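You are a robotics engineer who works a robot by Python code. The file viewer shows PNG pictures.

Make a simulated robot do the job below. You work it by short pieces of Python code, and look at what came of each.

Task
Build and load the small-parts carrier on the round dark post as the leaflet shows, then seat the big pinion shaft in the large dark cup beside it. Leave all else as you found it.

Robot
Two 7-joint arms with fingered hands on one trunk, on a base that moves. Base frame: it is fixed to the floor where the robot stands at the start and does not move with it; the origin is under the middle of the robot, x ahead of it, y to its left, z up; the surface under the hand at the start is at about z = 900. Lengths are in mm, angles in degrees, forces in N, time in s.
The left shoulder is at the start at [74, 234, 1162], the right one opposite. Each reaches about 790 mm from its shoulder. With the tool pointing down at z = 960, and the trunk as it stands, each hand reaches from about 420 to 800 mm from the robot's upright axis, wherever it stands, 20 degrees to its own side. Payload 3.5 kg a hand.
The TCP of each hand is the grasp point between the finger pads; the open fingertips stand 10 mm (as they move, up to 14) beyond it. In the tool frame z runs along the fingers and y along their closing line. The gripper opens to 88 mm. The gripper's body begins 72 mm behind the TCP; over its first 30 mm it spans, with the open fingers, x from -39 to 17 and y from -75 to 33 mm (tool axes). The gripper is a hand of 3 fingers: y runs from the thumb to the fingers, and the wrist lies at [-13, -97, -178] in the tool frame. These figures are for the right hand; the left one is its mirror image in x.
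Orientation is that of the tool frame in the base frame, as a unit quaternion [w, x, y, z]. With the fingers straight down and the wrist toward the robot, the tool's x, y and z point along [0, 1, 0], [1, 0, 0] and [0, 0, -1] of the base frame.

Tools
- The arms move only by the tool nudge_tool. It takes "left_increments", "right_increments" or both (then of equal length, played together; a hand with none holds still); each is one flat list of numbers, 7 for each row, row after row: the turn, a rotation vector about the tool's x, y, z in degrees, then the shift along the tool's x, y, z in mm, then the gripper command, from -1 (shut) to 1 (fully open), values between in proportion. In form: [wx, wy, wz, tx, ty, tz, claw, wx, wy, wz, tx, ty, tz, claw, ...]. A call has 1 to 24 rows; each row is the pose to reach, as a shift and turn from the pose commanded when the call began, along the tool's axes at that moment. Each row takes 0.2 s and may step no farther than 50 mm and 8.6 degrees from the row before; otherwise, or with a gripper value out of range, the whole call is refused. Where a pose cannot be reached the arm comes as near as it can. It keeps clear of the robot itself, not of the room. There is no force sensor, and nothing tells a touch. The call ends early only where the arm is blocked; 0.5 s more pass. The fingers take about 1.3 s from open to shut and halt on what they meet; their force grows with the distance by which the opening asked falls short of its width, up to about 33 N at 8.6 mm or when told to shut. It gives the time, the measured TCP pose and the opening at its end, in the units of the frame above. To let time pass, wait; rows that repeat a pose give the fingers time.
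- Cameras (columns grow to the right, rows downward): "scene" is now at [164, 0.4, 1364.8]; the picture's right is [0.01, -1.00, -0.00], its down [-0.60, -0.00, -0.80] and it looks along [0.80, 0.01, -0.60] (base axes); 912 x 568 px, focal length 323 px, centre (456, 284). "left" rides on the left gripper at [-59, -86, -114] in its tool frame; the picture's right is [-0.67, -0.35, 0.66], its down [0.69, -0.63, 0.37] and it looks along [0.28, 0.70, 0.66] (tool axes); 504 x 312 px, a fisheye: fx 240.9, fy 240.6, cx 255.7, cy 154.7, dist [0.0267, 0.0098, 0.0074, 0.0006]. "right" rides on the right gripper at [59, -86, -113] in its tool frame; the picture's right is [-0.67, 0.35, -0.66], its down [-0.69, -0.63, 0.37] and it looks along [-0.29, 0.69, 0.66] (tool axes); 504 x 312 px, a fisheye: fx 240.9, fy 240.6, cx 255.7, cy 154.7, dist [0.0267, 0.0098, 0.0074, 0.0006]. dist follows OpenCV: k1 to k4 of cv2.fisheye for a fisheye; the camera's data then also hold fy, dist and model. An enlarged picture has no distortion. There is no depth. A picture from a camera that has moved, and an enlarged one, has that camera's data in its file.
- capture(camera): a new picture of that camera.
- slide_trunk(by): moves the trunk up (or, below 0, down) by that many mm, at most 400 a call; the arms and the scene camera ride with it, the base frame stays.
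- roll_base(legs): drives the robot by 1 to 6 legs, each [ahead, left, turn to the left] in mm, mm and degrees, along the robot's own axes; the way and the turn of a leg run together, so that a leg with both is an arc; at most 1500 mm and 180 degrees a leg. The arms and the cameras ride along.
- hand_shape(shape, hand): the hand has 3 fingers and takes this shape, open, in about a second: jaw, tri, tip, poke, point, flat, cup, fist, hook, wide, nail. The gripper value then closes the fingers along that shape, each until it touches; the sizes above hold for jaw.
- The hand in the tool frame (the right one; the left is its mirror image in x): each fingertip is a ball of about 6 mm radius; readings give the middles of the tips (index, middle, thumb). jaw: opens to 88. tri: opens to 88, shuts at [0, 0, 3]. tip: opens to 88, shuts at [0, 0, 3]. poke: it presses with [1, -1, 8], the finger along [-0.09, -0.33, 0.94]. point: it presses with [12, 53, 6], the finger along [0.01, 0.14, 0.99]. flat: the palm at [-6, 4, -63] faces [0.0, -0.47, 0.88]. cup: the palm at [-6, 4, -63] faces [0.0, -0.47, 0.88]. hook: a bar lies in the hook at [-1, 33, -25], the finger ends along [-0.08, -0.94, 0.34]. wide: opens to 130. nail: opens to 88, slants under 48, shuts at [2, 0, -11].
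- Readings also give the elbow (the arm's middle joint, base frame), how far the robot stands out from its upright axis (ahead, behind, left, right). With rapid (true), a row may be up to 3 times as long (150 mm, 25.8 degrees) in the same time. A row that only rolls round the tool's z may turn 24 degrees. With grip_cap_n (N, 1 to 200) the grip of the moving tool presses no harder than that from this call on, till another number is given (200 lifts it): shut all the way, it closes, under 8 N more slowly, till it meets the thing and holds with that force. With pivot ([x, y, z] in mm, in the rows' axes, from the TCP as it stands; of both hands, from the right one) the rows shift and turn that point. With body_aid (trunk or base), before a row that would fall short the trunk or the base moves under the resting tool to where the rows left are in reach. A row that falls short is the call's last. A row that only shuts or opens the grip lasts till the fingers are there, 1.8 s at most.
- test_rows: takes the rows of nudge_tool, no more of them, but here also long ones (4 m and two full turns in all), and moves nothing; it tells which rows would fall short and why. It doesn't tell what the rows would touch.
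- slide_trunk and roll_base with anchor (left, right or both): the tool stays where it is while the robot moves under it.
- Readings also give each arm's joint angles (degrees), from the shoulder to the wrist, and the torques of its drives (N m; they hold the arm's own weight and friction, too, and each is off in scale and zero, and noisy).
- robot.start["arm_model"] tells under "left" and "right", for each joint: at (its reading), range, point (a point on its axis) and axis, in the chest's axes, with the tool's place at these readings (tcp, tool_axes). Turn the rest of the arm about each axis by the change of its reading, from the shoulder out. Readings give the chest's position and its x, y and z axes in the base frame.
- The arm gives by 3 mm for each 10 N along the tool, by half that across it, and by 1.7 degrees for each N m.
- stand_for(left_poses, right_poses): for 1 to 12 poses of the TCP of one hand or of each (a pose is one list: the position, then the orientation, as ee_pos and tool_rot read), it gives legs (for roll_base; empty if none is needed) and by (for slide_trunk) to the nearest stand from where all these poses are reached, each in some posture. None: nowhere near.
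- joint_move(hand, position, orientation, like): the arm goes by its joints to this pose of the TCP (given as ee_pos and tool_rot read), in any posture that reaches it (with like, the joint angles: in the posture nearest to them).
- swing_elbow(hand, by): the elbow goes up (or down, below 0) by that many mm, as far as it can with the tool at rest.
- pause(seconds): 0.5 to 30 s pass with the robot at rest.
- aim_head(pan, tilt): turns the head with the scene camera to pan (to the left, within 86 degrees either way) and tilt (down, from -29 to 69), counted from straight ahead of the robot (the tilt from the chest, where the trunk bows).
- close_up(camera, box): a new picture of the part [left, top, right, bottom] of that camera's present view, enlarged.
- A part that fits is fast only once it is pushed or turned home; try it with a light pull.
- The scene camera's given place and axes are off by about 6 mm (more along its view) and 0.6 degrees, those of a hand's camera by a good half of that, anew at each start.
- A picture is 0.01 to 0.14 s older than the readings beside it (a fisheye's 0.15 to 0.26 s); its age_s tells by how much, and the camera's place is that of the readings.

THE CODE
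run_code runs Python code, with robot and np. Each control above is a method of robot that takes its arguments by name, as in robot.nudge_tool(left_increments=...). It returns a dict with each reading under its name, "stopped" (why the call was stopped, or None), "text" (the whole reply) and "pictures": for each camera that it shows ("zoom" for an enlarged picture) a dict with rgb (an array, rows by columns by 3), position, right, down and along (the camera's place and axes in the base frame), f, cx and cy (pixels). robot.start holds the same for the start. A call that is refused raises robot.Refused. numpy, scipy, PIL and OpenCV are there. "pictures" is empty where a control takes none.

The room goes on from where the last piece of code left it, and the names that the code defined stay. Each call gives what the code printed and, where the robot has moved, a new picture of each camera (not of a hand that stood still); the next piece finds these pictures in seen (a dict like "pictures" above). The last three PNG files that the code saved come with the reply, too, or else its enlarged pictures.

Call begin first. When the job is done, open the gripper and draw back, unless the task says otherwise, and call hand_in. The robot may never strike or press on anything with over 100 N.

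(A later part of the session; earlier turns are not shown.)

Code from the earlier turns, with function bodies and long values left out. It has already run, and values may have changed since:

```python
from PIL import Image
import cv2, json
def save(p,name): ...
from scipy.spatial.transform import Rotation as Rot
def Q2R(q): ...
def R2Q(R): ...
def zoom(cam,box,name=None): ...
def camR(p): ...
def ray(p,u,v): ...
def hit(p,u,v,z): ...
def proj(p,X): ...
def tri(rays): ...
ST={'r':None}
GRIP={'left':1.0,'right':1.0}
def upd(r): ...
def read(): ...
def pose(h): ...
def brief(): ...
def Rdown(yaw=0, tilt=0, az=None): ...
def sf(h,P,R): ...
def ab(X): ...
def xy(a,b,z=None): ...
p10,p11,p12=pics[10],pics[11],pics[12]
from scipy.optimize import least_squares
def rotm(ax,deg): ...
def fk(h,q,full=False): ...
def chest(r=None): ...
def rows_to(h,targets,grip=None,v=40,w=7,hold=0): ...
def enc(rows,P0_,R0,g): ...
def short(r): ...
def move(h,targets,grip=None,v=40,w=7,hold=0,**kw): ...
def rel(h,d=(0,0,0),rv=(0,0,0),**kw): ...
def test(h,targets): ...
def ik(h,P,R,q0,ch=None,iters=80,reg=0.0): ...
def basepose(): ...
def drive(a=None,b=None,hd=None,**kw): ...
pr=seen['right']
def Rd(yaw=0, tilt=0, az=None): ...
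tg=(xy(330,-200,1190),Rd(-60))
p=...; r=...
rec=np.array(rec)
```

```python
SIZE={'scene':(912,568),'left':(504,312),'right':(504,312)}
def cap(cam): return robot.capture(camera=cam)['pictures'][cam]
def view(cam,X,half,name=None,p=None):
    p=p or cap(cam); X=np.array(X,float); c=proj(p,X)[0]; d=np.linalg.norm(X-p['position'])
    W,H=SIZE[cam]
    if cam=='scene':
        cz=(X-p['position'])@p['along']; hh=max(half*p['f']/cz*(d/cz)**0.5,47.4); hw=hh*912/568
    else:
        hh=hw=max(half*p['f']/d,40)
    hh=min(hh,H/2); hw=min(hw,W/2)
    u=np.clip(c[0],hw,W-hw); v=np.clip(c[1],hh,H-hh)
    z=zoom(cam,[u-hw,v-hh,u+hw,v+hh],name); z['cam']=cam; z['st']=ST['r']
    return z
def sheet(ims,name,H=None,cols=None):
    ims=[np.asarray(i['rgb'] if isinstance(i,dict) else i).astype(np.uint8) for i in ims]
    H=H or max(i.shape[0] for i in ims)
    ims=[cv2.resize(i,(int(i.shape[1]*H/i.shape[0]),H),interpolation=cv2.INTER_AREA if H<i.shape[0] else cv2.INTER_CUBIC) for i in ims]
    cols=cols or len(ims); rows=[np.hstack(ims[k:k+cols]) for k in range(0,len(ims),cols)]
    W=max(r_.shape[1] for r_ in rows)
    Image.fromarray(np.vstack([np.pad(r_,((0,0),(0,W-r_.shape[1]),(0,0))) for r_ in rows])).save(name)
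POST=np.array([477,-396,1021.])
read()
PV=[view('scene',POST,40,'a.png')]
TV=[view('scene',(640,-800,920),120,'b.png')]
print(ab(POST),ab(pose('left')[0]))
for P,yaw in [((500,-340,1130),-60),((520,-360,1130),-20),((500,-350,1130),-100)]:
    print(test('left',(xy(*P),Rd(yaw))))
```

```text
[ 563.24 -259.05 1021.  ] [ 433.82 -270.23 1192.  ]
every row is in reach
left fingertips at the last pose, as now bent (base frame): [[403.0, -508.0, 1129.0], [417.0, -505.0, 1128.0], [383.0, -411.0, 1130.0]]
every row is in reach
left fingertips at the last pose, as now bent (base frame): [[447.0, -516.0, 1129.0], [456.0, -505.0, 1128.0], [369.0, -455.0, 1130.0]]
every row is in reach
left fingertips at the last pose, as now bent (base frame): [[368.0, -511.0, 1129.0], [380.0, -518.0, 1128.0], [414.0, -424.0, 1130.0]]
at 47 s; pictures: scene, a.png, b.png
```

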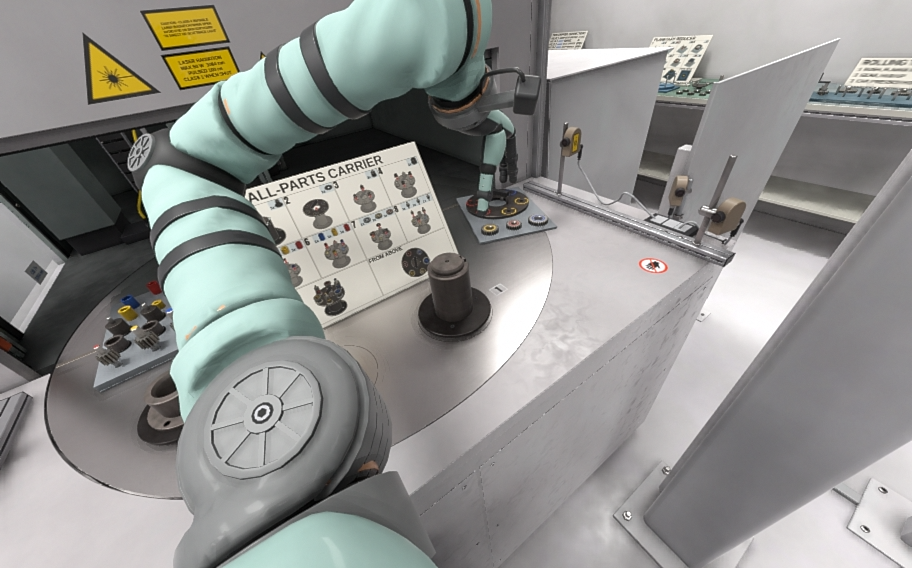

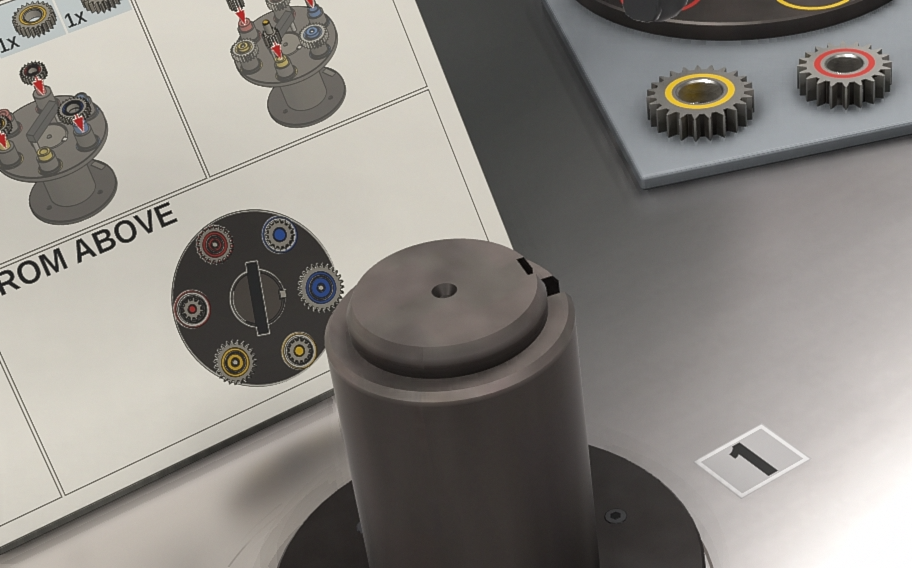

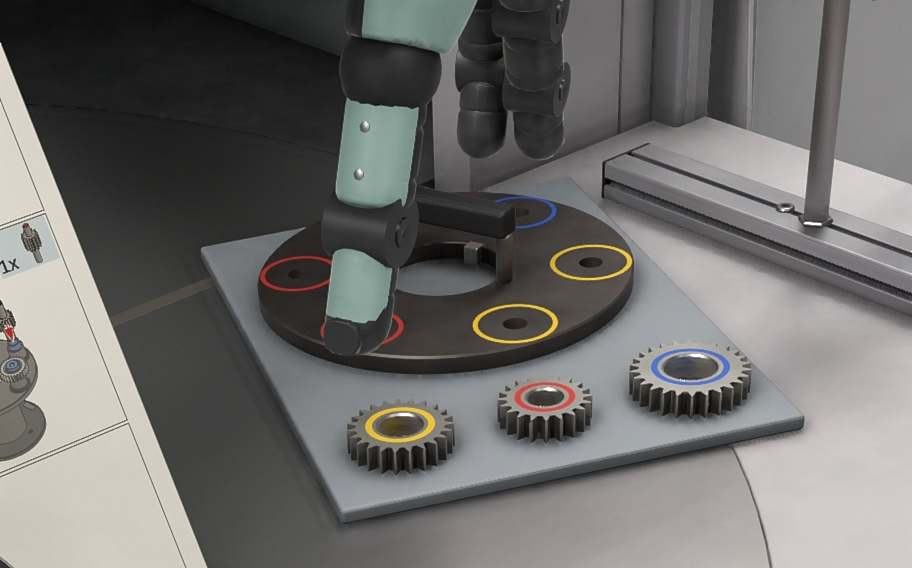

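```python
poses=[]
for yaw,tx,ty,tz in [(-60,-70,-10,90),(-100,-60,-40,90),(-20,-70,-30,90),(-60,-30,20,150),(-80,-100,-60,70)]:
    R=Rd(yaw); P=POST-R@np.array([tx,ty,tz]); poses.append((P,R)); print(ab(P),test('left',(P,R)).split('\n')[0])
```

```text
[ 628.86 -232.71 1111.  ] every row is in reach
[ 615.38 -308.86 1111.  ] every row is in reach
[ 615.37 -203.53 1111.  ] every row is in reach
[ 579.22 -226.73 1171.  ] every row is in reach
[ 672.14 -300.77 1091.  ] every row is in reach
at 47 s; pictures: scene
```

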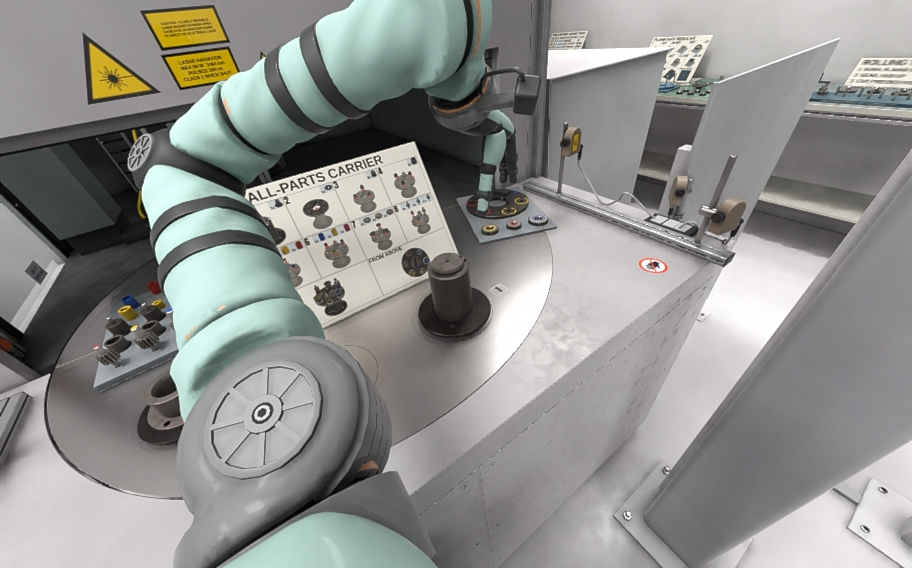

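```python
for P,R in poses:
    move('left',(P,R),hold=1); read(); PV.append(view('left',POST,45))
brief()
sheet(PV[1:4],'a.png'); sheet(PV[4:],'b.png')
```

```text
left [ 570.4 -462.2 1090.3] [0.002, 0.999, -0.044, -0.003] gap 87.8 q [110.5, 123.1, -103.0, 89.3, 124.0, -66.5, 13.9] elb [573.7, -79.2, 1244.7]
right [-338.3 -293.8 1183.9] [-0.001, 0.992, -0.13, 0.0] gap 87.7 q [149.2, 94.0, -120.2, 114.3, -105.8, 78.1, -156.2] elb [-429.5, 66.7, 1333.1]
base [73.4, 85.4, -104.7] chest [71.5, 73.5, 1157.0] [-0.2554, -0.9578, -0.1316] trunk [-232.0, 222.0] out [536.0, 262.0, 668.0, 558.0] t 59.3
at 59 s; pictures: scene, left, a.png, b.png
```

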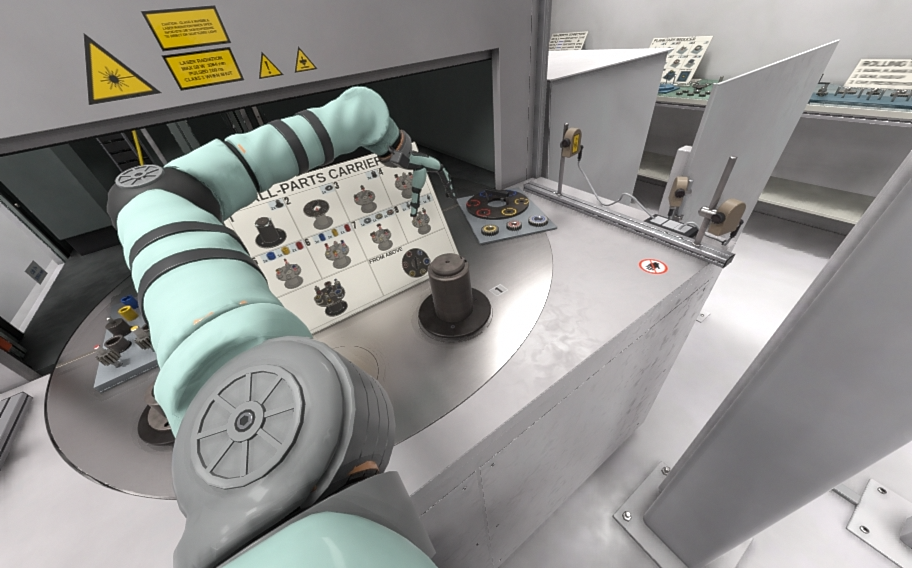

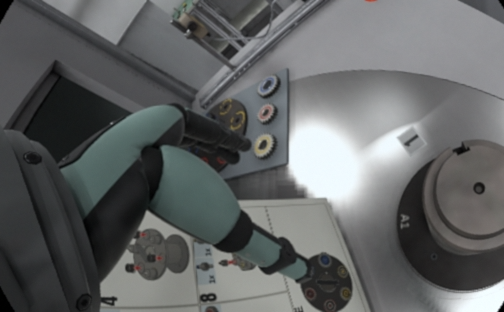

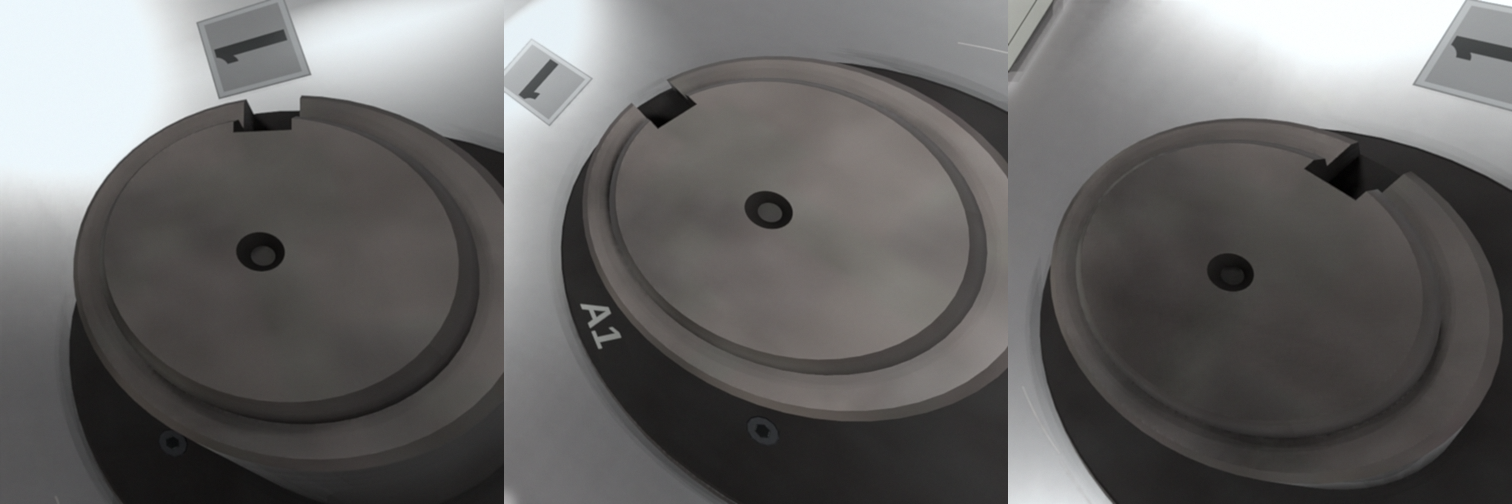

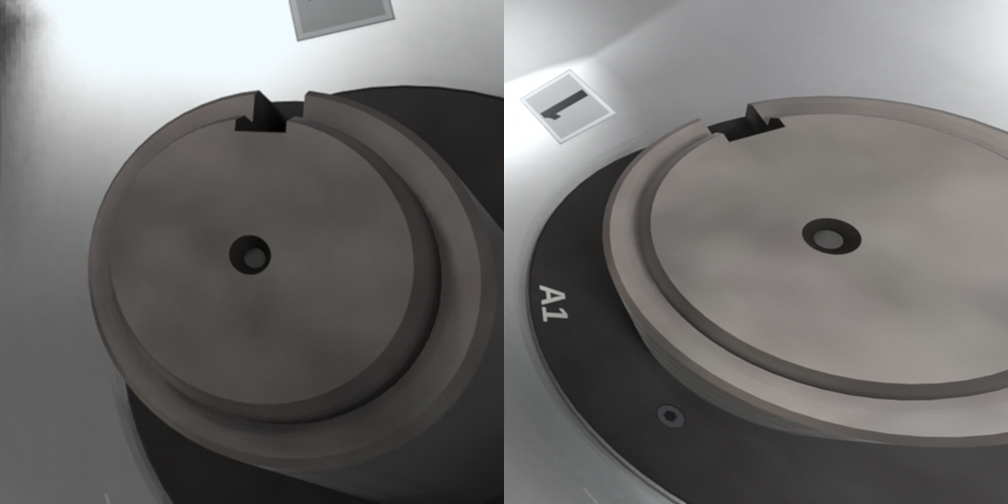

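```python
MOUNT={c:np.zeros(6) for c in SIZE}
def cor(p,m=None,e=None):
    m=MOUNT[p['cam']] if m is None else m
    if e is not None: m=m+e
    R=camR(p); U,_,Vt=np.linalg.svd(R); R=U@Vt
    R2=R@Rot.from_rotvec(np.radians(m[3:])).as_matrix()
    q=dict(p); q['position']=np.array(p['position'])+R@m[:3]; q['right'],q['down'],q['along']=R2.T
    q['cor']=True
    return q
OBS=[]
def addobs(p,**pts):
    for k,uv in pts.items(): OBS.append((p,k,np.array(uv,float)))
PTS={}
def bundle(verbose=True,sig=1.0):
    ps=[]; 
    for p,k,uv in OBS:
        if not any(p is q for q in ps): ps.append(p)
    names=sorted({k for p,k,uv in OBS}); names=[n for n in names if sum(k==n for p,k,uv in OBS)>1]
    X0=[PTS[n] if n in PTS else tri([ray(cor(p),*uv) for p,k,uv in OBS if k==n])[0] for n in names]
    cams=list(SIZE); by=[([names.index(k) for q,k,uv in OBS if q is p and k in names],np.array([uv for q,k,uv in OBS if q is p and k in names])) for p in ps]
    pri={'scene':np.r_[[4,4,6],[.4]*3],'left':np.r_[[2.3,2.3,3.5],[.25]*3],'right':np.r_[[2.3,2.3,3.5],[.25]*3]}
    ne=np.r_[[.7]*3,[.06]*3]; n=len(names)
    def f(x):
        M=x[:18].reshape(3,6); X=x[18:18+3*n].reshape(-1,3); E=x[18+3*n:].reshape(-1,6); out=[]
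        for p,(idx,uv),e in zip(ps,by,E):
            out.append(((proj(cor(p,M[cams.index(p['cam'])],e),X[idx])-uv)/sig).ravel())
        return np.concatenate(out+[(M[i]/pri[c]) for i,c in enumerate(cams)]+[(E/ne).ravel()])
    x0=np.r_[np.concatenate([MOUNT[c] for c in cams]),np.ravel(X0),np.zeros(6*len(ps))]
    s=least_squares(f,x0,loss='soft_l1',f_scale=2.0,x_scale='jac'); x=s.x
    cov=np.linalg.inv(s.jac.T@s.jac); sd=np.sqrt(np.diag(cov))
    for i,c in enumerate(cams):
        MOUNT[c]=x[6*i:6*i+6]
        if verbose: print(c,MOUNT[c],'+-',sd[6*i:6*i+6])
    for i,k in enumerate(names): PTS[k]=x[18+3*i:21+3*i]
    nr=2*sum(len(i) for i,u in by); res=s.fun[:nr].reshape(-1,2)*sig; E=x[18+3*n:].reshape(-1,6)
    if verbose:
        print('rms px',np.sqrt((res**2).mean()),'pose noise',E.std(0))
        lab=[(j,names[i]) for j,(idx,uv) in enumerate(by) for i in idx]
        print('bad',[(l,r_.round(1).tolist()) for l,r_ in zip(lab,res) if np.linalg.norm(r_)>3])
    return {k:sd[18+3*i:21+3*i] for i,k in enumerate(names)}
addobs(PV[0],post=(444,290.5),c1=(516.5,260.5),c2=(527,274),l1=(762,425),l2=(808,458),l3=(743,498),l4=(696,462))
addobs(PV[1],post=(260.5,251.5),c1=(234,132),c2=(291,129),l1=(197,22),l3=(311,74),l4=(219,98),s1=(173,442))
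addobs(PV[2],post=(264.5,210),c1=(153,128),c2=(192,103),l2=(28,39),l3=(88,79),l4=(46,125),s1=(259,430))
addobs(PV[3],post=(222.5,272.5),c1=(298,169),c2=(348,199),l4=(405,85))
addobs(PV[4],post=(250,255),c1=(235,130.5),c2=(286,131.5),l3=(395,19),l4=(297,41))
addobs(PV[5],post=(327.5,236),c1=(226,141),c2=(281,127),l1=(15,98),l2=(66,69),l3=(111,113),l4=(58,143),s1=(166,416))
sd=bundle()
for k in PTS: print(k,ab(PTS[k]),sd[k])
```

```text
scene [ 1.39 -0.79  0.44  0.71 -0.23  0.02] +- [2.64 3.16 4.71 0.32 0.25 0.28]
left [-0.52 -0.92  3.23 -0.09  0.3  -0.14] +- [1.72 1.22 1.95 0.18 0.15 0.19]
right [ 0. -0. -0. -0. -0. -0.] +- [2.3  2.3  3.5  0.25 0.25 0.25]
rms px 0.5534357341553136 pose noise [0.18 0.33 0.23 0.02 0.01 0.01]
bad []
c1 [ 552.98 -276.01 1037.13] [0.76 0.77 3.14]
c2 [ 543.67 -273.57 1037.49] [0.76 0.76 3.12]
l1 [ 564.38 -381.48  906.61] [1.   1.52 4.33]
l2 [ 537.54 -380.23  907.61] [1.04 1.4  4.2 ]
l3 [ 537.51 -348.48  906.24] [0.95 1.16 4.16]
l4 [ 564.49 -348.26  906.98] [0.92 1.22 4.27]
post [ 554.59 -250.14 1037.43] [0.77 0.75 3.12]
s1 [ 601.36 -231.57  920.86] [1.04 0.88 4.33]
at 59 s; pictures: none, as the robot has not moved
```

```python
move('left',(xy(600,-260,1170),Rd(-50)))
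drive(50,-200,-105); robot.aim_head(pan=58,tilt=30); read(); brief()
TV.append(view('scene',xy(820,-610,920),130,'a.png'))
TV.append(view('left',xy(820,-610,920),130,'b.png'))
```

```text
drive [] now a,b [  45.28 -197.2 ] -105.2 t 63.7
left [ 433.7 -699.1 1170.5] [-0.001, 0.977, 0.213, 0.003] gap 87.8 q [105.4, 127.1, -78.1, 110.9, 115.0, -98.9, 77.1] elb [492.3, -347.7, 1255.3]
right [-419.5 -581.4 1184.3] [-0.001, 0.991, -0.133, 0.0] gap 87.7 q [149.4, 94.0, -120.1, 114.2, -105.7, 78.3, -156.3] elb [-507.5, -216.8, 1331.5]
base [-7.3, -202.3, -105.2] chest [-8.0, -216.0, 1155.5] [-0.2618, -0.9559, -0.133] trunk [-232.0, 222.0] out [537.0, 264.0, 607.0, 558.0] t 65.3
at 65 s; pictures: scene, right, left, a.png, b.png
```

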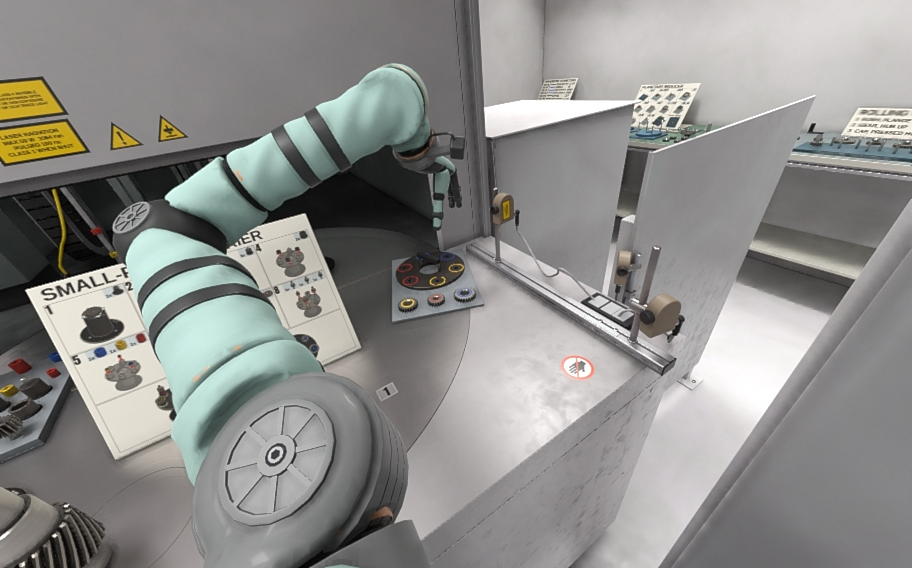

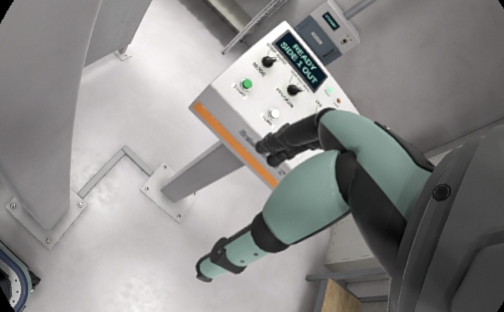

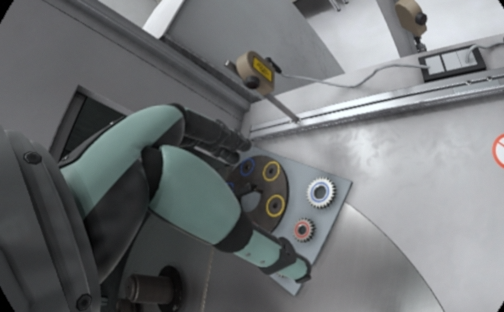

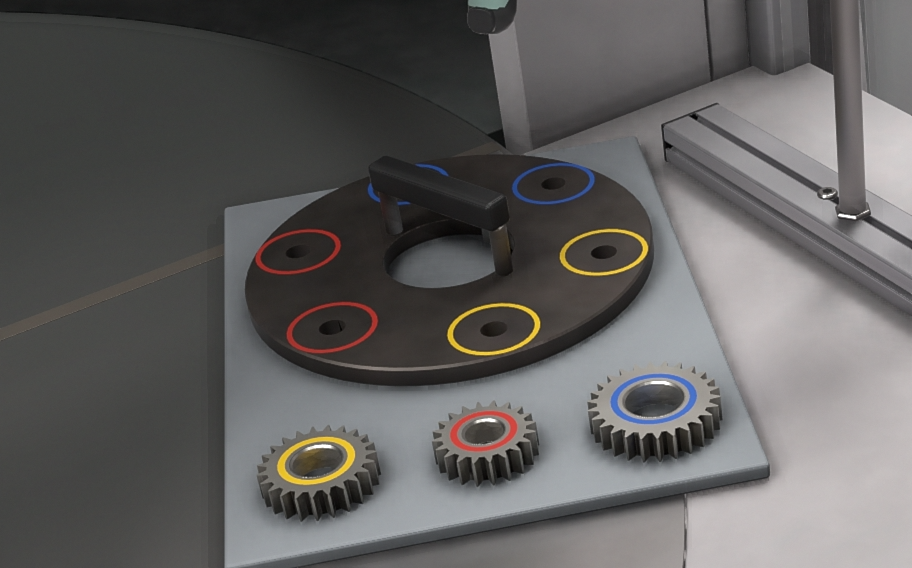

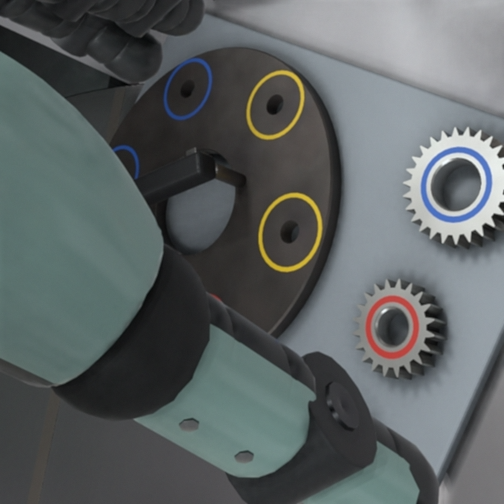

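```python
addobs(TV[0],th0=(520,212),th2=(296,273),th4=(515,323),th5=(591,262),gY=(400,425),gR=(545,397),gB=(690,366))
addobs(TV[1],th0=(553.5,183),th2=(297,251),th3=(332,327),th4=(494,328.5),th5=(604,252),gY=(316,460),gR=(484,431),gB=(653,398))
addobs(TV[2],th0=(188,88.5),th5=(275,104),th4=(290,231.5),gR=(393,326),gB=(456,184))
sd=bundle()
for k in PTS: print(k,ab(PTS[k]),sd[k])
PL=(PTS['th2']+PTS['th5'])/2; print('plate',ab(PL))
for k in ('th0','th2','th3','th4','th5'):
    d=ab(PTS[k]-PL); print(k,np.hypot(*d[:2]),np.degrees(np.arctan2(d[1],d[0])))
for P,R in [(xy(800,-500,1070),Rd(-60,20,-60)),(xy(790,-560,1080),Rd(-80))]:
    print(test('left',(P,R)))
```

```text
scene [ 1.49 -1.14 -0.75  0.55 -0.16 -0.1 ] +- [2.11 2.74 3.32 0.24 0.18 0.19]
left [-0.49 -0.6   3.11 -0.09  0.29 -0.12] +- [1.69 1.18 1.9  0.16 0.13 0.16]
right [ 0. -0. -0. -0.  0. -0.] +- [2.3  2.3  3.5  0.25 0.25 0.25]
rms px 0.4851663374765084 pose noise [0.2  0.26 0.28 0.02 0.02 0.01]
bad []
c1 [ 553.04 -276.16 1035.77] [0.76 0.76 2.86]
c2 [ 543.67 -273.69 1036.17] [0.76 0.75 2.84]
l1 [ 564.55 -382.34  904.36] [0.97 1.22 3.56]
l2 [ 537.54 -381.03  905.5 ] [0.97 1.14 3.48]
l3 [ 537.5  -349.1   904.08] [0.92 1.01 3.47]
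l4 [ 564.66 -348.91  904.71] [0.91 1.04 3.55]
post [ 554.67 -250.13 1036.08] [0.76 0.75 2.85]
s1 [ 601.8  -231.43  918.69] [0.96 0.87 3.83]
gB [ 692.67 -634.44  923.93] [1.73 1.77 3.75]
gR [ 719.83 -568.81  923.63] [1.78 1.62 3.69]
gY [ 747.92 -505.13  924.11] [2.21 2.1  3.8 ]
th0 [ 880.77 -699.44  923.94] [3.43 3.21 4.83]
th2 [ 916.6  -572.99  921.22] [3.23 2.78 4.45]
th4 [ 786.78 -611.12  922.4 ] [2.31 2.05 4.08]
th5 [ 809.31 -683.8   922.17] [2.7  2.65 4.43]
plate [ 862.95 -628.39  921.69]
th0 73.2505510399052 -75.91953795833707
th2 77.11990151135124 45.92601977329058
Traceback (most recent call last):
  File "code27", line 9, in <module>
    d=ab(PTS[k]-PL); print(k,np.hypot(*d[:2]),np.degrees(np.arctan2(d[1],d[0])))
         ~~~^^^
KeyError: 'th3'
at 65 s; pictures: none, as the robot has not moved
```

```python
drive(57,-240,-105); read()
for P,R in [(xy(863,-628,955),Rd(-74.5)),(xy(863,-628,955),Rd(-74.5,12,15.5)),(xy(863,-628,1030),Rd(-74.5,12,15.5)),(xy(863,-628,1100),Rd(-74.5,12,15.5)),(xy(840,-530,1030),Rd(-60,20,-60))]:
    print(test('left',(P,R)).split('\n')[0])
move('left',(xy(830,-540,1050),Rd(-50,20,-50)),hold=1); read()
TV.append(view('left',PL,110,'a.png'))
move('left',(xy(850,-620,1040),Rd(-74.5,12,15.5)),hold=1); read()
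TV.append(view('left',PL,110,'b.png'))
TV.append(view('scene',PL,90,'c.png')); brief()
```

```text
drive [] now a,b [  58.96 -238.57] -105.1 t 67.1
left hand would fall short: row 1 (row 1: the arm is stretched; short by 5.0 mm and 0.0 degrees; the last pose is in reach with the trunk moved by -50.0 mm; with body_aid the robot looks for a place from which the rows are in reach)
every row is in reach
every row is in reach
every row is in reach
every row is in reach
left [ 658.8 -820.9 1041.5] [-0.001, 0.994, 0.001, 0.105] gap 87.8 q [116.1, 108.6, -134.9, 51.3, 145.0, -51.3, -25.1] elb [474.2, -484.1, 1251.6]
right [-418.  -626.5 1184. ] [-0.001, 0.991, -0.132, 0.0] gap 87.7 q [149.5, 94.0, -120.1, 114.3, -105.8, 78.4, -156.3] elb [-508.1, -262.6, 1328.4]
base [-4.8, -245.8, -105.1] chest [-6.8, -261.6, 1155.3] [-0.2587, -0.9567, -0.1333] trunk [-232.0, 222.0] out [537.0, 248.0, 820.0, 558.0] t 73.0
at 73 s; pictures: scene, right, left, a.png, b.png, c.png
```

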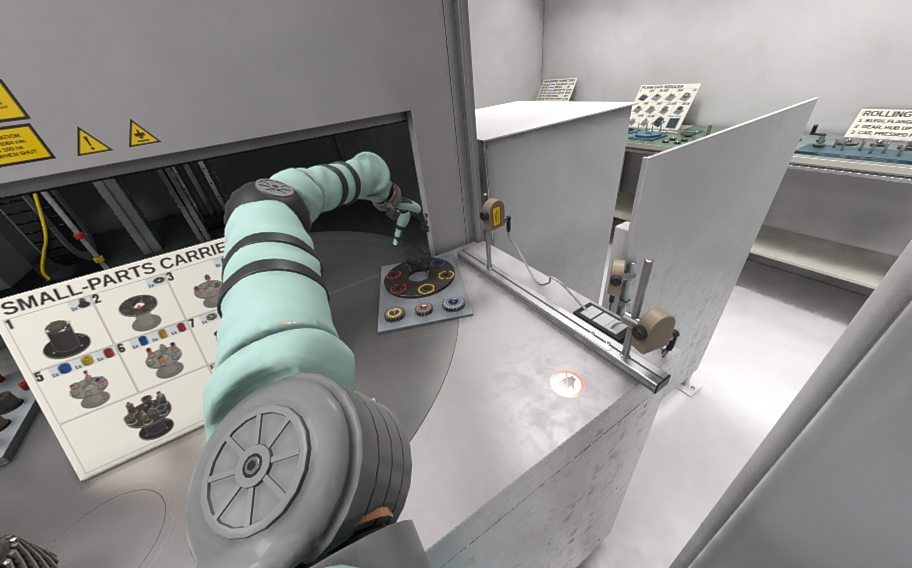

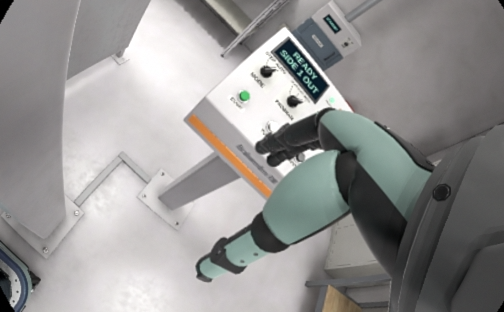

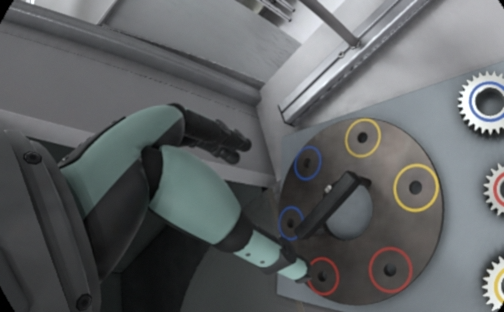

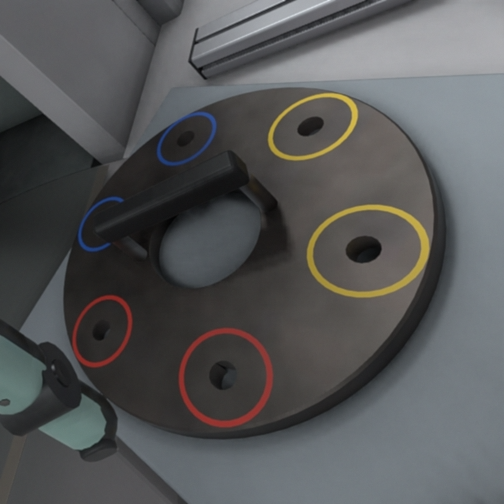

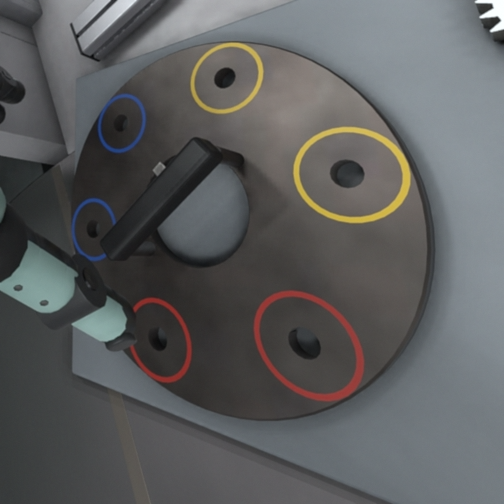

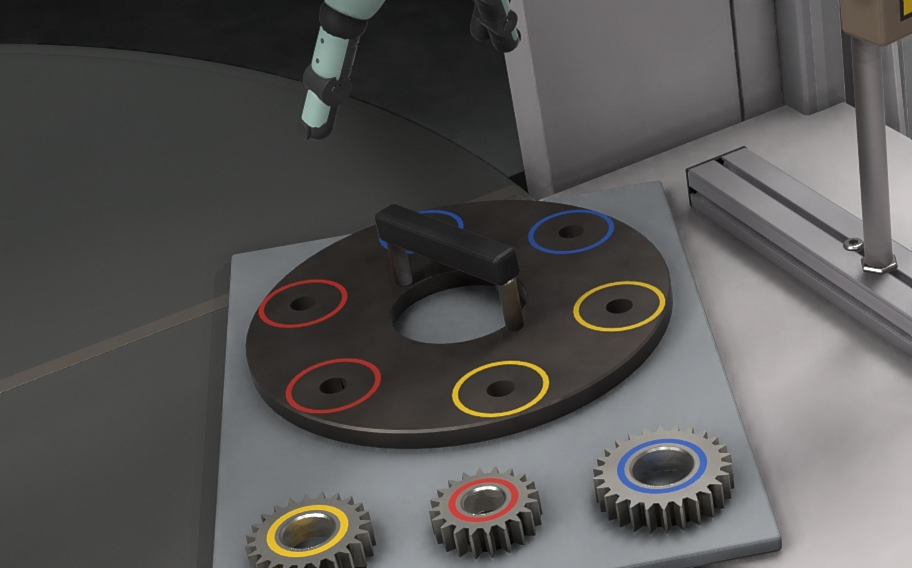

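```python
from scipy.ndimage import map_coordinates, gaussian_filter, gaussian_filter1d
def colmap(p,c):
    im=p['rgb'].astype(float); R,G,B=im[...,0],im[...,1],im[...,2]
    return {'R':R-1.0*np.maximum(G,B),'Y':np.minimum(R,G)-B,'B':B-R}[c]
def circ(C,r,Rm=np.eye(3),n=90,a0=0,a1=360):
    t=np.radians(np.linspace(a0,a1,n,endpoint=(a1-a0)<360))
    return np.array(C)+r*(np.c_[np.cos(t),np.sin(t),0*t]@Rm.T)
def samp(im,uv): return map_coordinates(im,[uv[...,1],uv[...,0]],order=1,mode='constant',cval=np.nan)
def rays(p,uv):
    uv=np.atleast_2d(uv); d=np.c_[(uv[:,0]-p['cx'])/p['f'],(uv[:,1]-p['cy'])/p['f'],np.ones(len(uv))]@camR(p).T
    return d/np.linalg.norm(d,axis=1)[:,None]
def onplane(p,uv,C,n=(0,0,1)):
    d=rays(p,uv); o=p['position']; n=np.array(n,float)
    return o+d*(((np.array(C)-o)@n)/(d@n))[:,None]
PIX=0.5  # array index = pixel coordinate - 0.5
def ringpts(p,C,r,c,Rm=np.eye(3),w=6,thr=25):
    im=colmap(p,c); s=np.linspace(-w,w,int(w*20)+1); out=[]
    uv=np.stack([proj(p,circ(C,r+k,Rm)) for k in s],1); V=samp(im,uv-PIX)
    for u,v in zip(uv,V):
        if np.isnan(v).any(): continue
        base=np.percentile(v,20); m=v.max()-base
        if m<thr: continue
        i=v.argmax(); lo=hi=i
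        while lo>0 and v[lo]-base>0.3*m: lo-=1
        while hi<len(v)-1 and v[hi]-base>0.3*m: hi+=1
        if lo==0 or hi==len(v)-1 or (hi-lo)*(s[1]-s[0])>3.5: continue
        ww=np.clip(v[lo:hi+1]-base-0.3*m,0,None); out.append(ww@u[lo:hi+1]/ww.sum())
    return np.array(out).reshape(-1,2)
def fitc(X2,r=None):
    f=lambda x:np.linalg.norm(X2-x[:2],axis=1)-(x[2] if r is None else r)
    x0=np.r_[X2.mean(0),np.linalg.norm(X2-X2.mean(0),axis=1).mean()] if r is None else X2.mean(0)
    s=least_squares(f,x0,loss='soft_l1',f_scale=0.15); return s.x,np.median(np.abs(s.fun))
HC='BBRRYY'
def holes(C,Rm,Rh=75.): return [np.array(C)+Rm@np.array([Rh*np.cos(i*np.pi/3),Rh*np.sin(i*np.pi/3),0]) for i in range(6)]
def Rz(deg): return rotm((0,0,1),deg)
H0=holes(PL,Rz(-74.5-15))
OBS[:]=[o for o in OBS if not o[1].startswith('th')]
for p in TV:
    q=cor(p)
    for i,Hc in enumerate(H0):
        C=Hc.copy(); ok=True
        for w in (7,3):
            uv=ringpts(q,C,20.5,HC[i],w=w)
            if len(uv)<40: ok=False;break
            x,e=fitc(onplane(q,uv,C)[:,:2]); C[:2]=x[:2]
        if ok and e<0.15: OBS.append((p,'th%d'%i,proj(q,C)[0])); print(p['cam'],i,len(uv),x,round(e,2))
sd=bundle()
PL=np.mean([PTS['th%d'%i] for i in (0,2,3,5)],0); print(ab(PL))
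for i in range(6):
    if 'th%d'%i in PTS:
        d=ab(PTS['th%d'%i]-PL); print(i,np.hypot(*d[:2]),np.degrees(np.arctan2(d[1],d[0]))-60*i,d[2])
print('post',ab(PTS['post']),ab(PTS['l1']))
```

```text
left 3 88 [ 666.86 -752.03   19.53] 0.02
left 4 90 [ 602.55 -792.28   19.51] 0.02
left 5 41 [ 605.28 -867.81   19.49] 0.01
left 3 90 [ 666.19 -753.89   19.51] 0.02
left 4 90 [ 602.09 -794.22   19.51] 0.02
left 5 53 [ 604.98 -869.85   19.5 ] 0.01
scene 4 42 [ 603.34 -794.51   19.63] 0.03
scene [ 1.32 -0.89 -0.09  0.4  -0.12 -0.15] +- [2.24 2.89 3.39 0.22 0.17 0.2 ]
left [ 0.6   0.02  4.03 -0.12  0.31 -0.15] +- [1.46 1.07 1.73 0.16 0.14 0.18]
right [0. 0. 0. 0. 0. 0.] +- [2.3  2.3  3.5  0.25 0.25 0.25]
rms px 0.49776768377974956 pose noise [0.16 0.24 0.27 0.02 0.01 0.01]
bad []
[ 861.86 -627.89  920.49]
0 74.00544711583824 -75.1904201576401 3.4462183369579407
2 77.53301168450847 -74.91132586131522 0.7242933950858514
3 76.18571033804024 -73.06981985524045 -1.8554514576031806
4 76.03695191298239 -72.8650118093706 -1.7443240023401358
5 76.24119751219872 -432.4612690018662 -2.315060274440725
post [ 554.53 -250.05 1034.1 ] [ 564.47 -382.62  901.82]
at 73 s; pictures: none, as the robot has not moved
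```

```python
def fitring(q,C,c,Rm=np.eye(3),ws=(9,4,2.5),r=19.5,thr=12,nmin=20):
    C=np.array(C,float)
    for w in ws:
        uv=ringpts(q,C,r,c,Rm,w=w,thr=thr)
        if len(uv)<nmin: return None
        X=(onplane(q,uv,C,Rm[:,2])-C)@Rm; x,e=fitc(X[:,:2],r); C=C+Rm@np.r_[x[:2],0]
    return C,uv,e
def platefit(q,C,Rm,free='xyzr',ws=(9,4,2.5),Rh=75.,verbose=False):
    res=[fitring(q,Hc,HC[i],Rm,ws) for i,Hc in enumerate(holes(C,Rm,Rh))]
    good=[(i,r_[1]) for i,r_ in enumerate(res) if r_ is not None and r_[2]<0.5]
    def mk(x):
        v=dict(zip(free,x)); C2=np.array(C)+[v.get('x',0),v.get('y',0),v.get('z',0)]
        return C2,Rot.from_rotvec(np.radians([v.get('p',0),v.get('q',0),v.get('r',0)])).as_matrix()@Rm,Rh+v.get('h',0)
    def f(x):
        C2,R2,rh=mk(x); Hs=holes(C2,R2,rh)
        return np.concatenate([np.linalg.norm(onplane(q,uv,C2,R2[:,2])-Hs[i],axis=1)-19.5 for i,uv in good])
    s=least_squares(f,np.zeros(len(free)),loss='soft_l1',f_scale=0.1); C2,R2,rh=mk(s.x)
    if verbose: print(q['cam'],[(i,len(u)) for i,u in good],'C',ab(C2),'az %.2f'%(np.degrees(np.arctan2(R2[1,0],R2[0,0]))+15),'n',np.degrees(ab(R2[:,2])[:2]),'Rh %.2f'%rh,'e %.3f'%np.median(np.abs(s.fun)))
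    return C2,R2,good
OBS[:]=[o for o in OBS if not o[1].startswith('th')]
for p in TV:
    q=cor(p); C,Rm,good=platefit(q,PL,Rz(-89),'xyzpqrh',verbose=True)
    for i,uv in good:
        if len(uv)>40: OBS.append((p,'th%d'%i,proj(q,fitring(q,holes(C,Rm)[i],HC[i],Rm,(3,))[0])[0]))
sd=bundle()
PL=np.mean([PTS['th%d'%i] for i in (0,2,3,5)],0); print(ab(PL))
for i in range(6):
    if 'th%d'%i in PTS:
        d=ab(PTS['th%d'%i]-PL); print(i,np.hypot(*d[:2]),np.degrees(np.arctan2(d[1],d[0]))-60*i,d[2])
print('post',ab(PTS['post']),ab(PTS['l1']))
```

```text
Traceback (most recent call last):
  File "code30", line 23, in <module>
    q=cor(p); C,Rm,good=platefit(q,PL,Rz(-89),'xyzpqrh',verbose=True)
                        ~~~~~~~~^^^^^^^^^^^^^^^^^^^^^^^^^^^^^^^^^^^^^
  File "code30", line 18, in platefit
    s=least_squares(f,np.zeros(len(free)),loss='soft_l1',f_scale=0.1); C2,R2,rh=mk(s.x)
  File "code30", line 17, in f
    return np.concatenate([np.linalg.norm(onplane(q,uv,C2,R2[:,2])-Hs[i],axis=1)-19.5 for i,uv in good])
           ~~~~~~~~~~~~~~^^^^^^^^^^^^^^^^^^^^^^^^^^^^^^^^^^^^^^^^^^^^^^^^^^^^^^^^^^^^^^^^^^^^^^^^^^^^^^^
ValueError: need at least one array to concatenate
at 73 s; pictures: none, as the robot has not moved
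```

```python
def ringpts(p,C,r,c,Rm=np.eye(3),w=6,thr=12):
    key='_cm'+c
    if key not in p: p[key]=gaussian_filter(colmap(p,c),0.7)
    im=p[key]; s=np.linspace(-w,w,int(w*16)+1); out=[]
    uv=np.stack([proj(p,circ(C,r+k,Rm)) for k in s],1); V=samp(im,uv-PIX)
    for u,v in zip(uv,V):
        if np.isnan(v).any(): continue
        base=np.percentile(v,10); m=v.max()-base
        if m<thr: continue
        i=v.argmax(); lo=hi=i
        while lo>0 and v[lo]-base>0.4*m: lo-=1
        while hi<len(v)-1 and v[hi]-base>0.4*m: hi+=1
        if lo==0 or hi==len(v)-1 or (hi-lo)*(s[1]-s[0])>5.5: continue
        ww=np.clip(v[lo:hi+1]-base-0.4*m,0,None); out.append(ww@u[lo:hi+1]/ww.sum())
    return np.array(out).reshape(-1,2)
for p in TV:
    q=cor(p)
    try: C,Rm,good=platefit(q,PL,Rz(-89),'xyzpqrh',ws=(10,5,4),verbose=True)
    except Exception as e: print(e); continue
    for i,uv in good:
        if len(uv)>40: OBS.append((p,'th%d'%i,proj(q,fitring(q,holes(C,Rm)[i],HC[i],Rm,(4,))[0])[0]))
sd=bundle()
PL=np.mean([PTS['th%d'%i] for i in (0,2,3,5)],0); print(ab(PL))
for i in range(6):
    if 'th%d'%i in PTS:
        d=ab(PTS['th%d'%i]-PL); print(i,np.hypot(*d[:2]),np.degrees(np.arctan2(d[1],d[0]))-60*i,d[2])
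print('post',ab(PTS['post']),ab(PTS['l1']))
```

```text
scene [(0, 57), (2, 76), (3, 39), (4, 90), (5, 90)] C [ 858.11 -625.31  921.  ] az -72.81 n [-0.08 -0.17] Rh 75.76 e 0.027
scene [(0, 90), (1, 43), (2, 90), (3, 90), (4, 90), (5, 90)] C [ 857.9  -626.04  921.83] az -72.79 n [-0.07 -0.17] Rh 75.74 e 0.019
left [(0, 90), (1, 32), (4, 90), (5, 90)] C [ 860.3  -627.66  920.44] az -72.74 n [ 0.09 -0.05] Rh 75.77 e 0.010
left [(0, 90), (1, 66), (2, 90), (3, 90), (4, 90), (5, 90)] C [ 860.97 -626.35  920.21] az -72.87 n [ 0.11 -0.17] Rh 75.74 e 0.017
left [(0, 90), (1, 75), (2, 77), (3, 90), (4, 90), (5, 90)] C [ 861.22 -627.81  919.98] az -72.76 n [ 0.05 -0.05] Rh 75.75 e 0.017
scene [(0, 90), (1, 42), (2, 90), (3, 90), (4, 90), (5, 90)] C [ 857.76 -626.17  922.02] az -72.78 n [-0.07 -0.17] Rh 75.73 e 0.017
scene [ 1.87 -0.8  -0.25  0.4  -0.17 -0.17] +- [1.83 2.45 2.93 0.16 0.13 0.16]
left [ 0.73  0.08  4.27 -0.12  0.32 -0.13] +- [1.34 1.02 1.53 0.12 0.12 0.14]
right [ 0.  0. -0.  0.  0. -0.] +- [2.3  2.3  3.5  0.25 0.25 0.25]
rms px 0.4166425756683465 pose noise [0.16 0.25 0.27 0.02 0.01 0.01]
bad []
[ 861.92 -627.8   918.79]
0 76.06737783844358 -72.83660749450776 -0.10060400314876006
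1 75.66742793958754 -72.661685860158 0.33201785085441315
2 76.10200113441766 -72.69603525084402 0.28602506560162055
3 76.07542727494234 -72.90133689163743 0.038576675736408106
4 76.03677241361291 -72.73473319027823 -0.11313578576960026
5 76.18035253178746 -432.72328868205807 -0.22399773818915492
post [ 554.57 -250.08 1033.88] [ 564.46 -382.54  901.69]
at 73 s; pictures: none, as the robot has not moved
```

```python
RH=76.; RR=19.565
def fitring(q,C,c,Rm=np.eye(3),ws=(10,5,4),r=RR,thr=12,nmin=20):
    C=np.array(C,float)
    for w in ws:
        uv=ringpts(q,C,r,c,Rm,w=w,thr=thr)
        if len(uv)<nmin: return None
        X=(onplane(q,uv,C,Rm[:,2])-C)@Rm; x,e=fitc(X[:,:2],r); C=C+Rm@np.r_[x[:2],0]
    return C,uv,e
def holes(C,Rm,Rh=RH): return [np.array(C)+Rm@np.array([Rh*np.cos(i*np.pi/3),Rh*np.sin(i*np.pi/3),0]) for i in range(6)]
def platefit(q,C,Rm,free='xyzpqr',ws=(10,5,4),verbose=False):
    res=[fitring(q,Hc,HC[i],Rm,ws) for i,Hc in enumerate(holes(C,Rm))]
    good=[(i,r_[1]) for i,r_ in enumerate(res) if r_ is not None and r_[2]<0.5]
    def mk(x):
        v=dict(zip(free,x)); C2=np.array(C)+[v.get('x',0),v.get('y',0),v.get('z',0)]
        return C2,Rot.from_rotvec(np.radians([v.get('p',0),v.get('q',0),v.get('r',0)])).as_matrix()@Rm
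    def f(x):
        C2,R2=mk(x); Hs=holes(C2,R2)
        return np.concatenate([np.linalg.norm(onplane(q,uv,C2,R2[:,2])-Hs[i],axis=1)-RR for i,uv in good])
    s=least_squares(f,np.zeros(len(free)),loss='soft_l1',f_scale=0.1); C2,R2=mk(s.x)
    if verbose: print(q['cam'],[(i,len(u)) for i,u in good],'C',ab(C2),'az %.2f'%(np.degrees(np.arctan2(R2[1,0],R2[0,0]))+15),'n',np.degrees(ab(R2[:,2])[:2]),'e %.3f'%np.median(np.abs(s.fun)))
    return C2,R2,good
def draw(p,curves=(),pts=(),k=1,crop=None,col=(0,255,0)):
    im=np.ascontiguousarray(p['rgb']).astype(np.uint8).copy(); off=np.zeros(2)
    if crop is not None: im=im[crop[1]:crop[3],crop[0]:crop[2]]; off=np.array(crop[:2])
    im=cv2.resize(im,None,fx=k,fy=k,interpolation=cv2.INTER_CUBIC)
    for c in curves:
        uv=((proj(p,c)-off)*k-0.5)*16; cv2.polylines(im,[uv.round().astype(np.int32)],False,col,1,cv2.LINE_AA,4)
    for uvs in pts:
        for uv in np.atleast_2d(uvs): cv2.circle(im,tuple((((uv-off)*k-0.5)*16).round().astype(int).tolist()),12,(255,0,255),-1,cv2.LINE_AA,4)
    return im
def boxc(C,Rm,hx,hy,z0,z1):
    sq=np.array([[hx,hy],[hx,-hy],[-hx,-hy],[-hx,hy],[hx,hy]])
    return [np.c_[sq,[z]*5]@Rm.T+C for z in(z0,z1)]
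ims=[]
for p,crop in zip(TV[3:],[(70,110,310,300),(70,110,310,300),(340,170,580,360)]):
    q=cor(p); C,Rm,_=platefit(q,PL,Rz(-87.8),verbose=True)
    ims.append(draw(q,boxc(C,Rm,6,40,22,32)+[circ(C,31,Rm)],k=2,crop=crop))
sheet(ims,'a.png')
```

```text
left [(0, 90), (1, 65), (2, 90), (3, 90), (4, 90), (5, 90)] C [ 861.58 -626.93  919.26] az -72.89 n [ 0.11 -0.19] e 0.017
left [(0, 90), (1, 75), (2, 77), (3, 90), (4, 90), (5, 90)] C [ 861.66 -628.06  919.01] az -72.78 n [ 0.05 -0.07] e 0.017
scene [(0, 90), (1, 42), (2, 90), (3, 90), (4, 90), (5, 90)] C [ 860.16 -626.82  920.33] az -72.73 n [-0.07 -0.17] e 0.016
at 73 s; pictures: a.png
```

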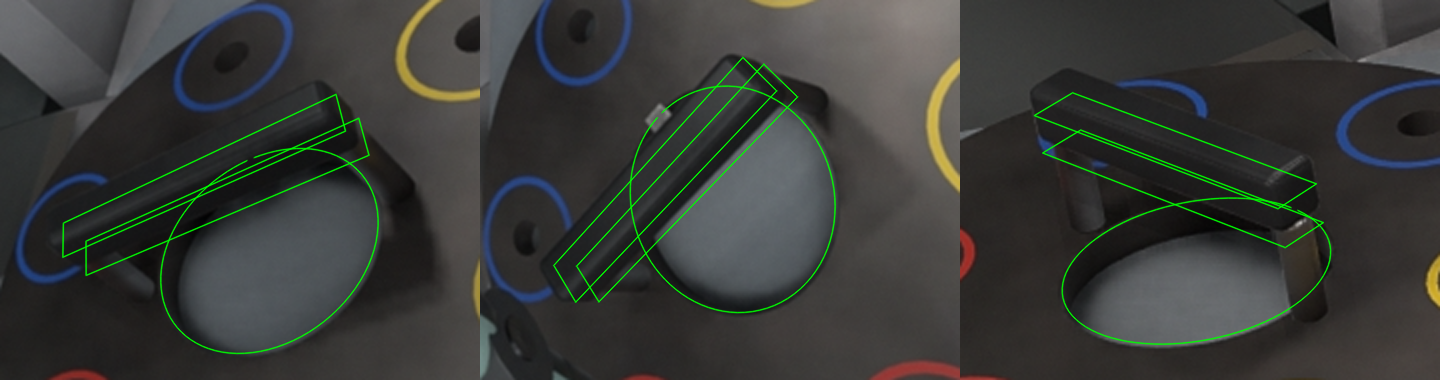

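```python
def gcmd(gap): return float(np.clip(gap/44-1,-1,1))
def grip(h,g,n=2,**kw):
    GRIP[h]=g
    r=upd(robot.nudge_tool(**{h+'_increments':[0,0,0,0,0,0,float(g)]*n},**kw)); return r
Rg=Rd(-72.8,6,17.2)
G=np.array([*PL[:2],919+31.5])-Rg@np.array([1,0,3.])
print(ab(G),test('left',(G,Rg)).split('\n')[0])
move('left',(G+[0,0,35],Rg),grip=gcmd(42),v=20,hold=1); read()
q=cor(view('left',PL,110)); C,Rm,_=platefit(q,PL,Rz(-87.8),verbose=True)
P,R=pose('left'); print('bar centre in tool',R.T@(C+[0,0,32]-P))
move('left',(G,Rg),v=10,hold=1); read()
q=cor(view('left',PL,110,'a.png')); C,Rm,_=platefit(q,PL,Rz(-87.8),verbose=True)
P,R=pose('left'); print('bar centre in tool',R.T@(C+[0,0,32]-P),ST['r']['left_fingertips'])
view('scene',G,50,'b.png');
```

```text
[ 860.67 -628.18  953.38] every row is in reach
left [(0, 90), (1, 36), (2, 90), (3, 90), (4, 90), (5, 90)] C [ 861.5  -627.11  918.84] az -72.90 n [ 0.09 -0.16] e 0.020
bar centre in tool [-4.35 -1.13 38.12]
left [(0, 54), (2, 90), (3, 71), (4, 90), (5, 90)] C [ 861.49 -629.31  920.27] az -72.81 n [ 0.04 -0.09] e 0.022
bar centre in tool [ 2.46  3.14 -0.19] [[-4.8, 27.1, 4.7], [8.3, 27.1, 3.0], [0.6, -27.9, 2.4]]
at 77 s; pictures: scene, left, a.png, b.png
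```

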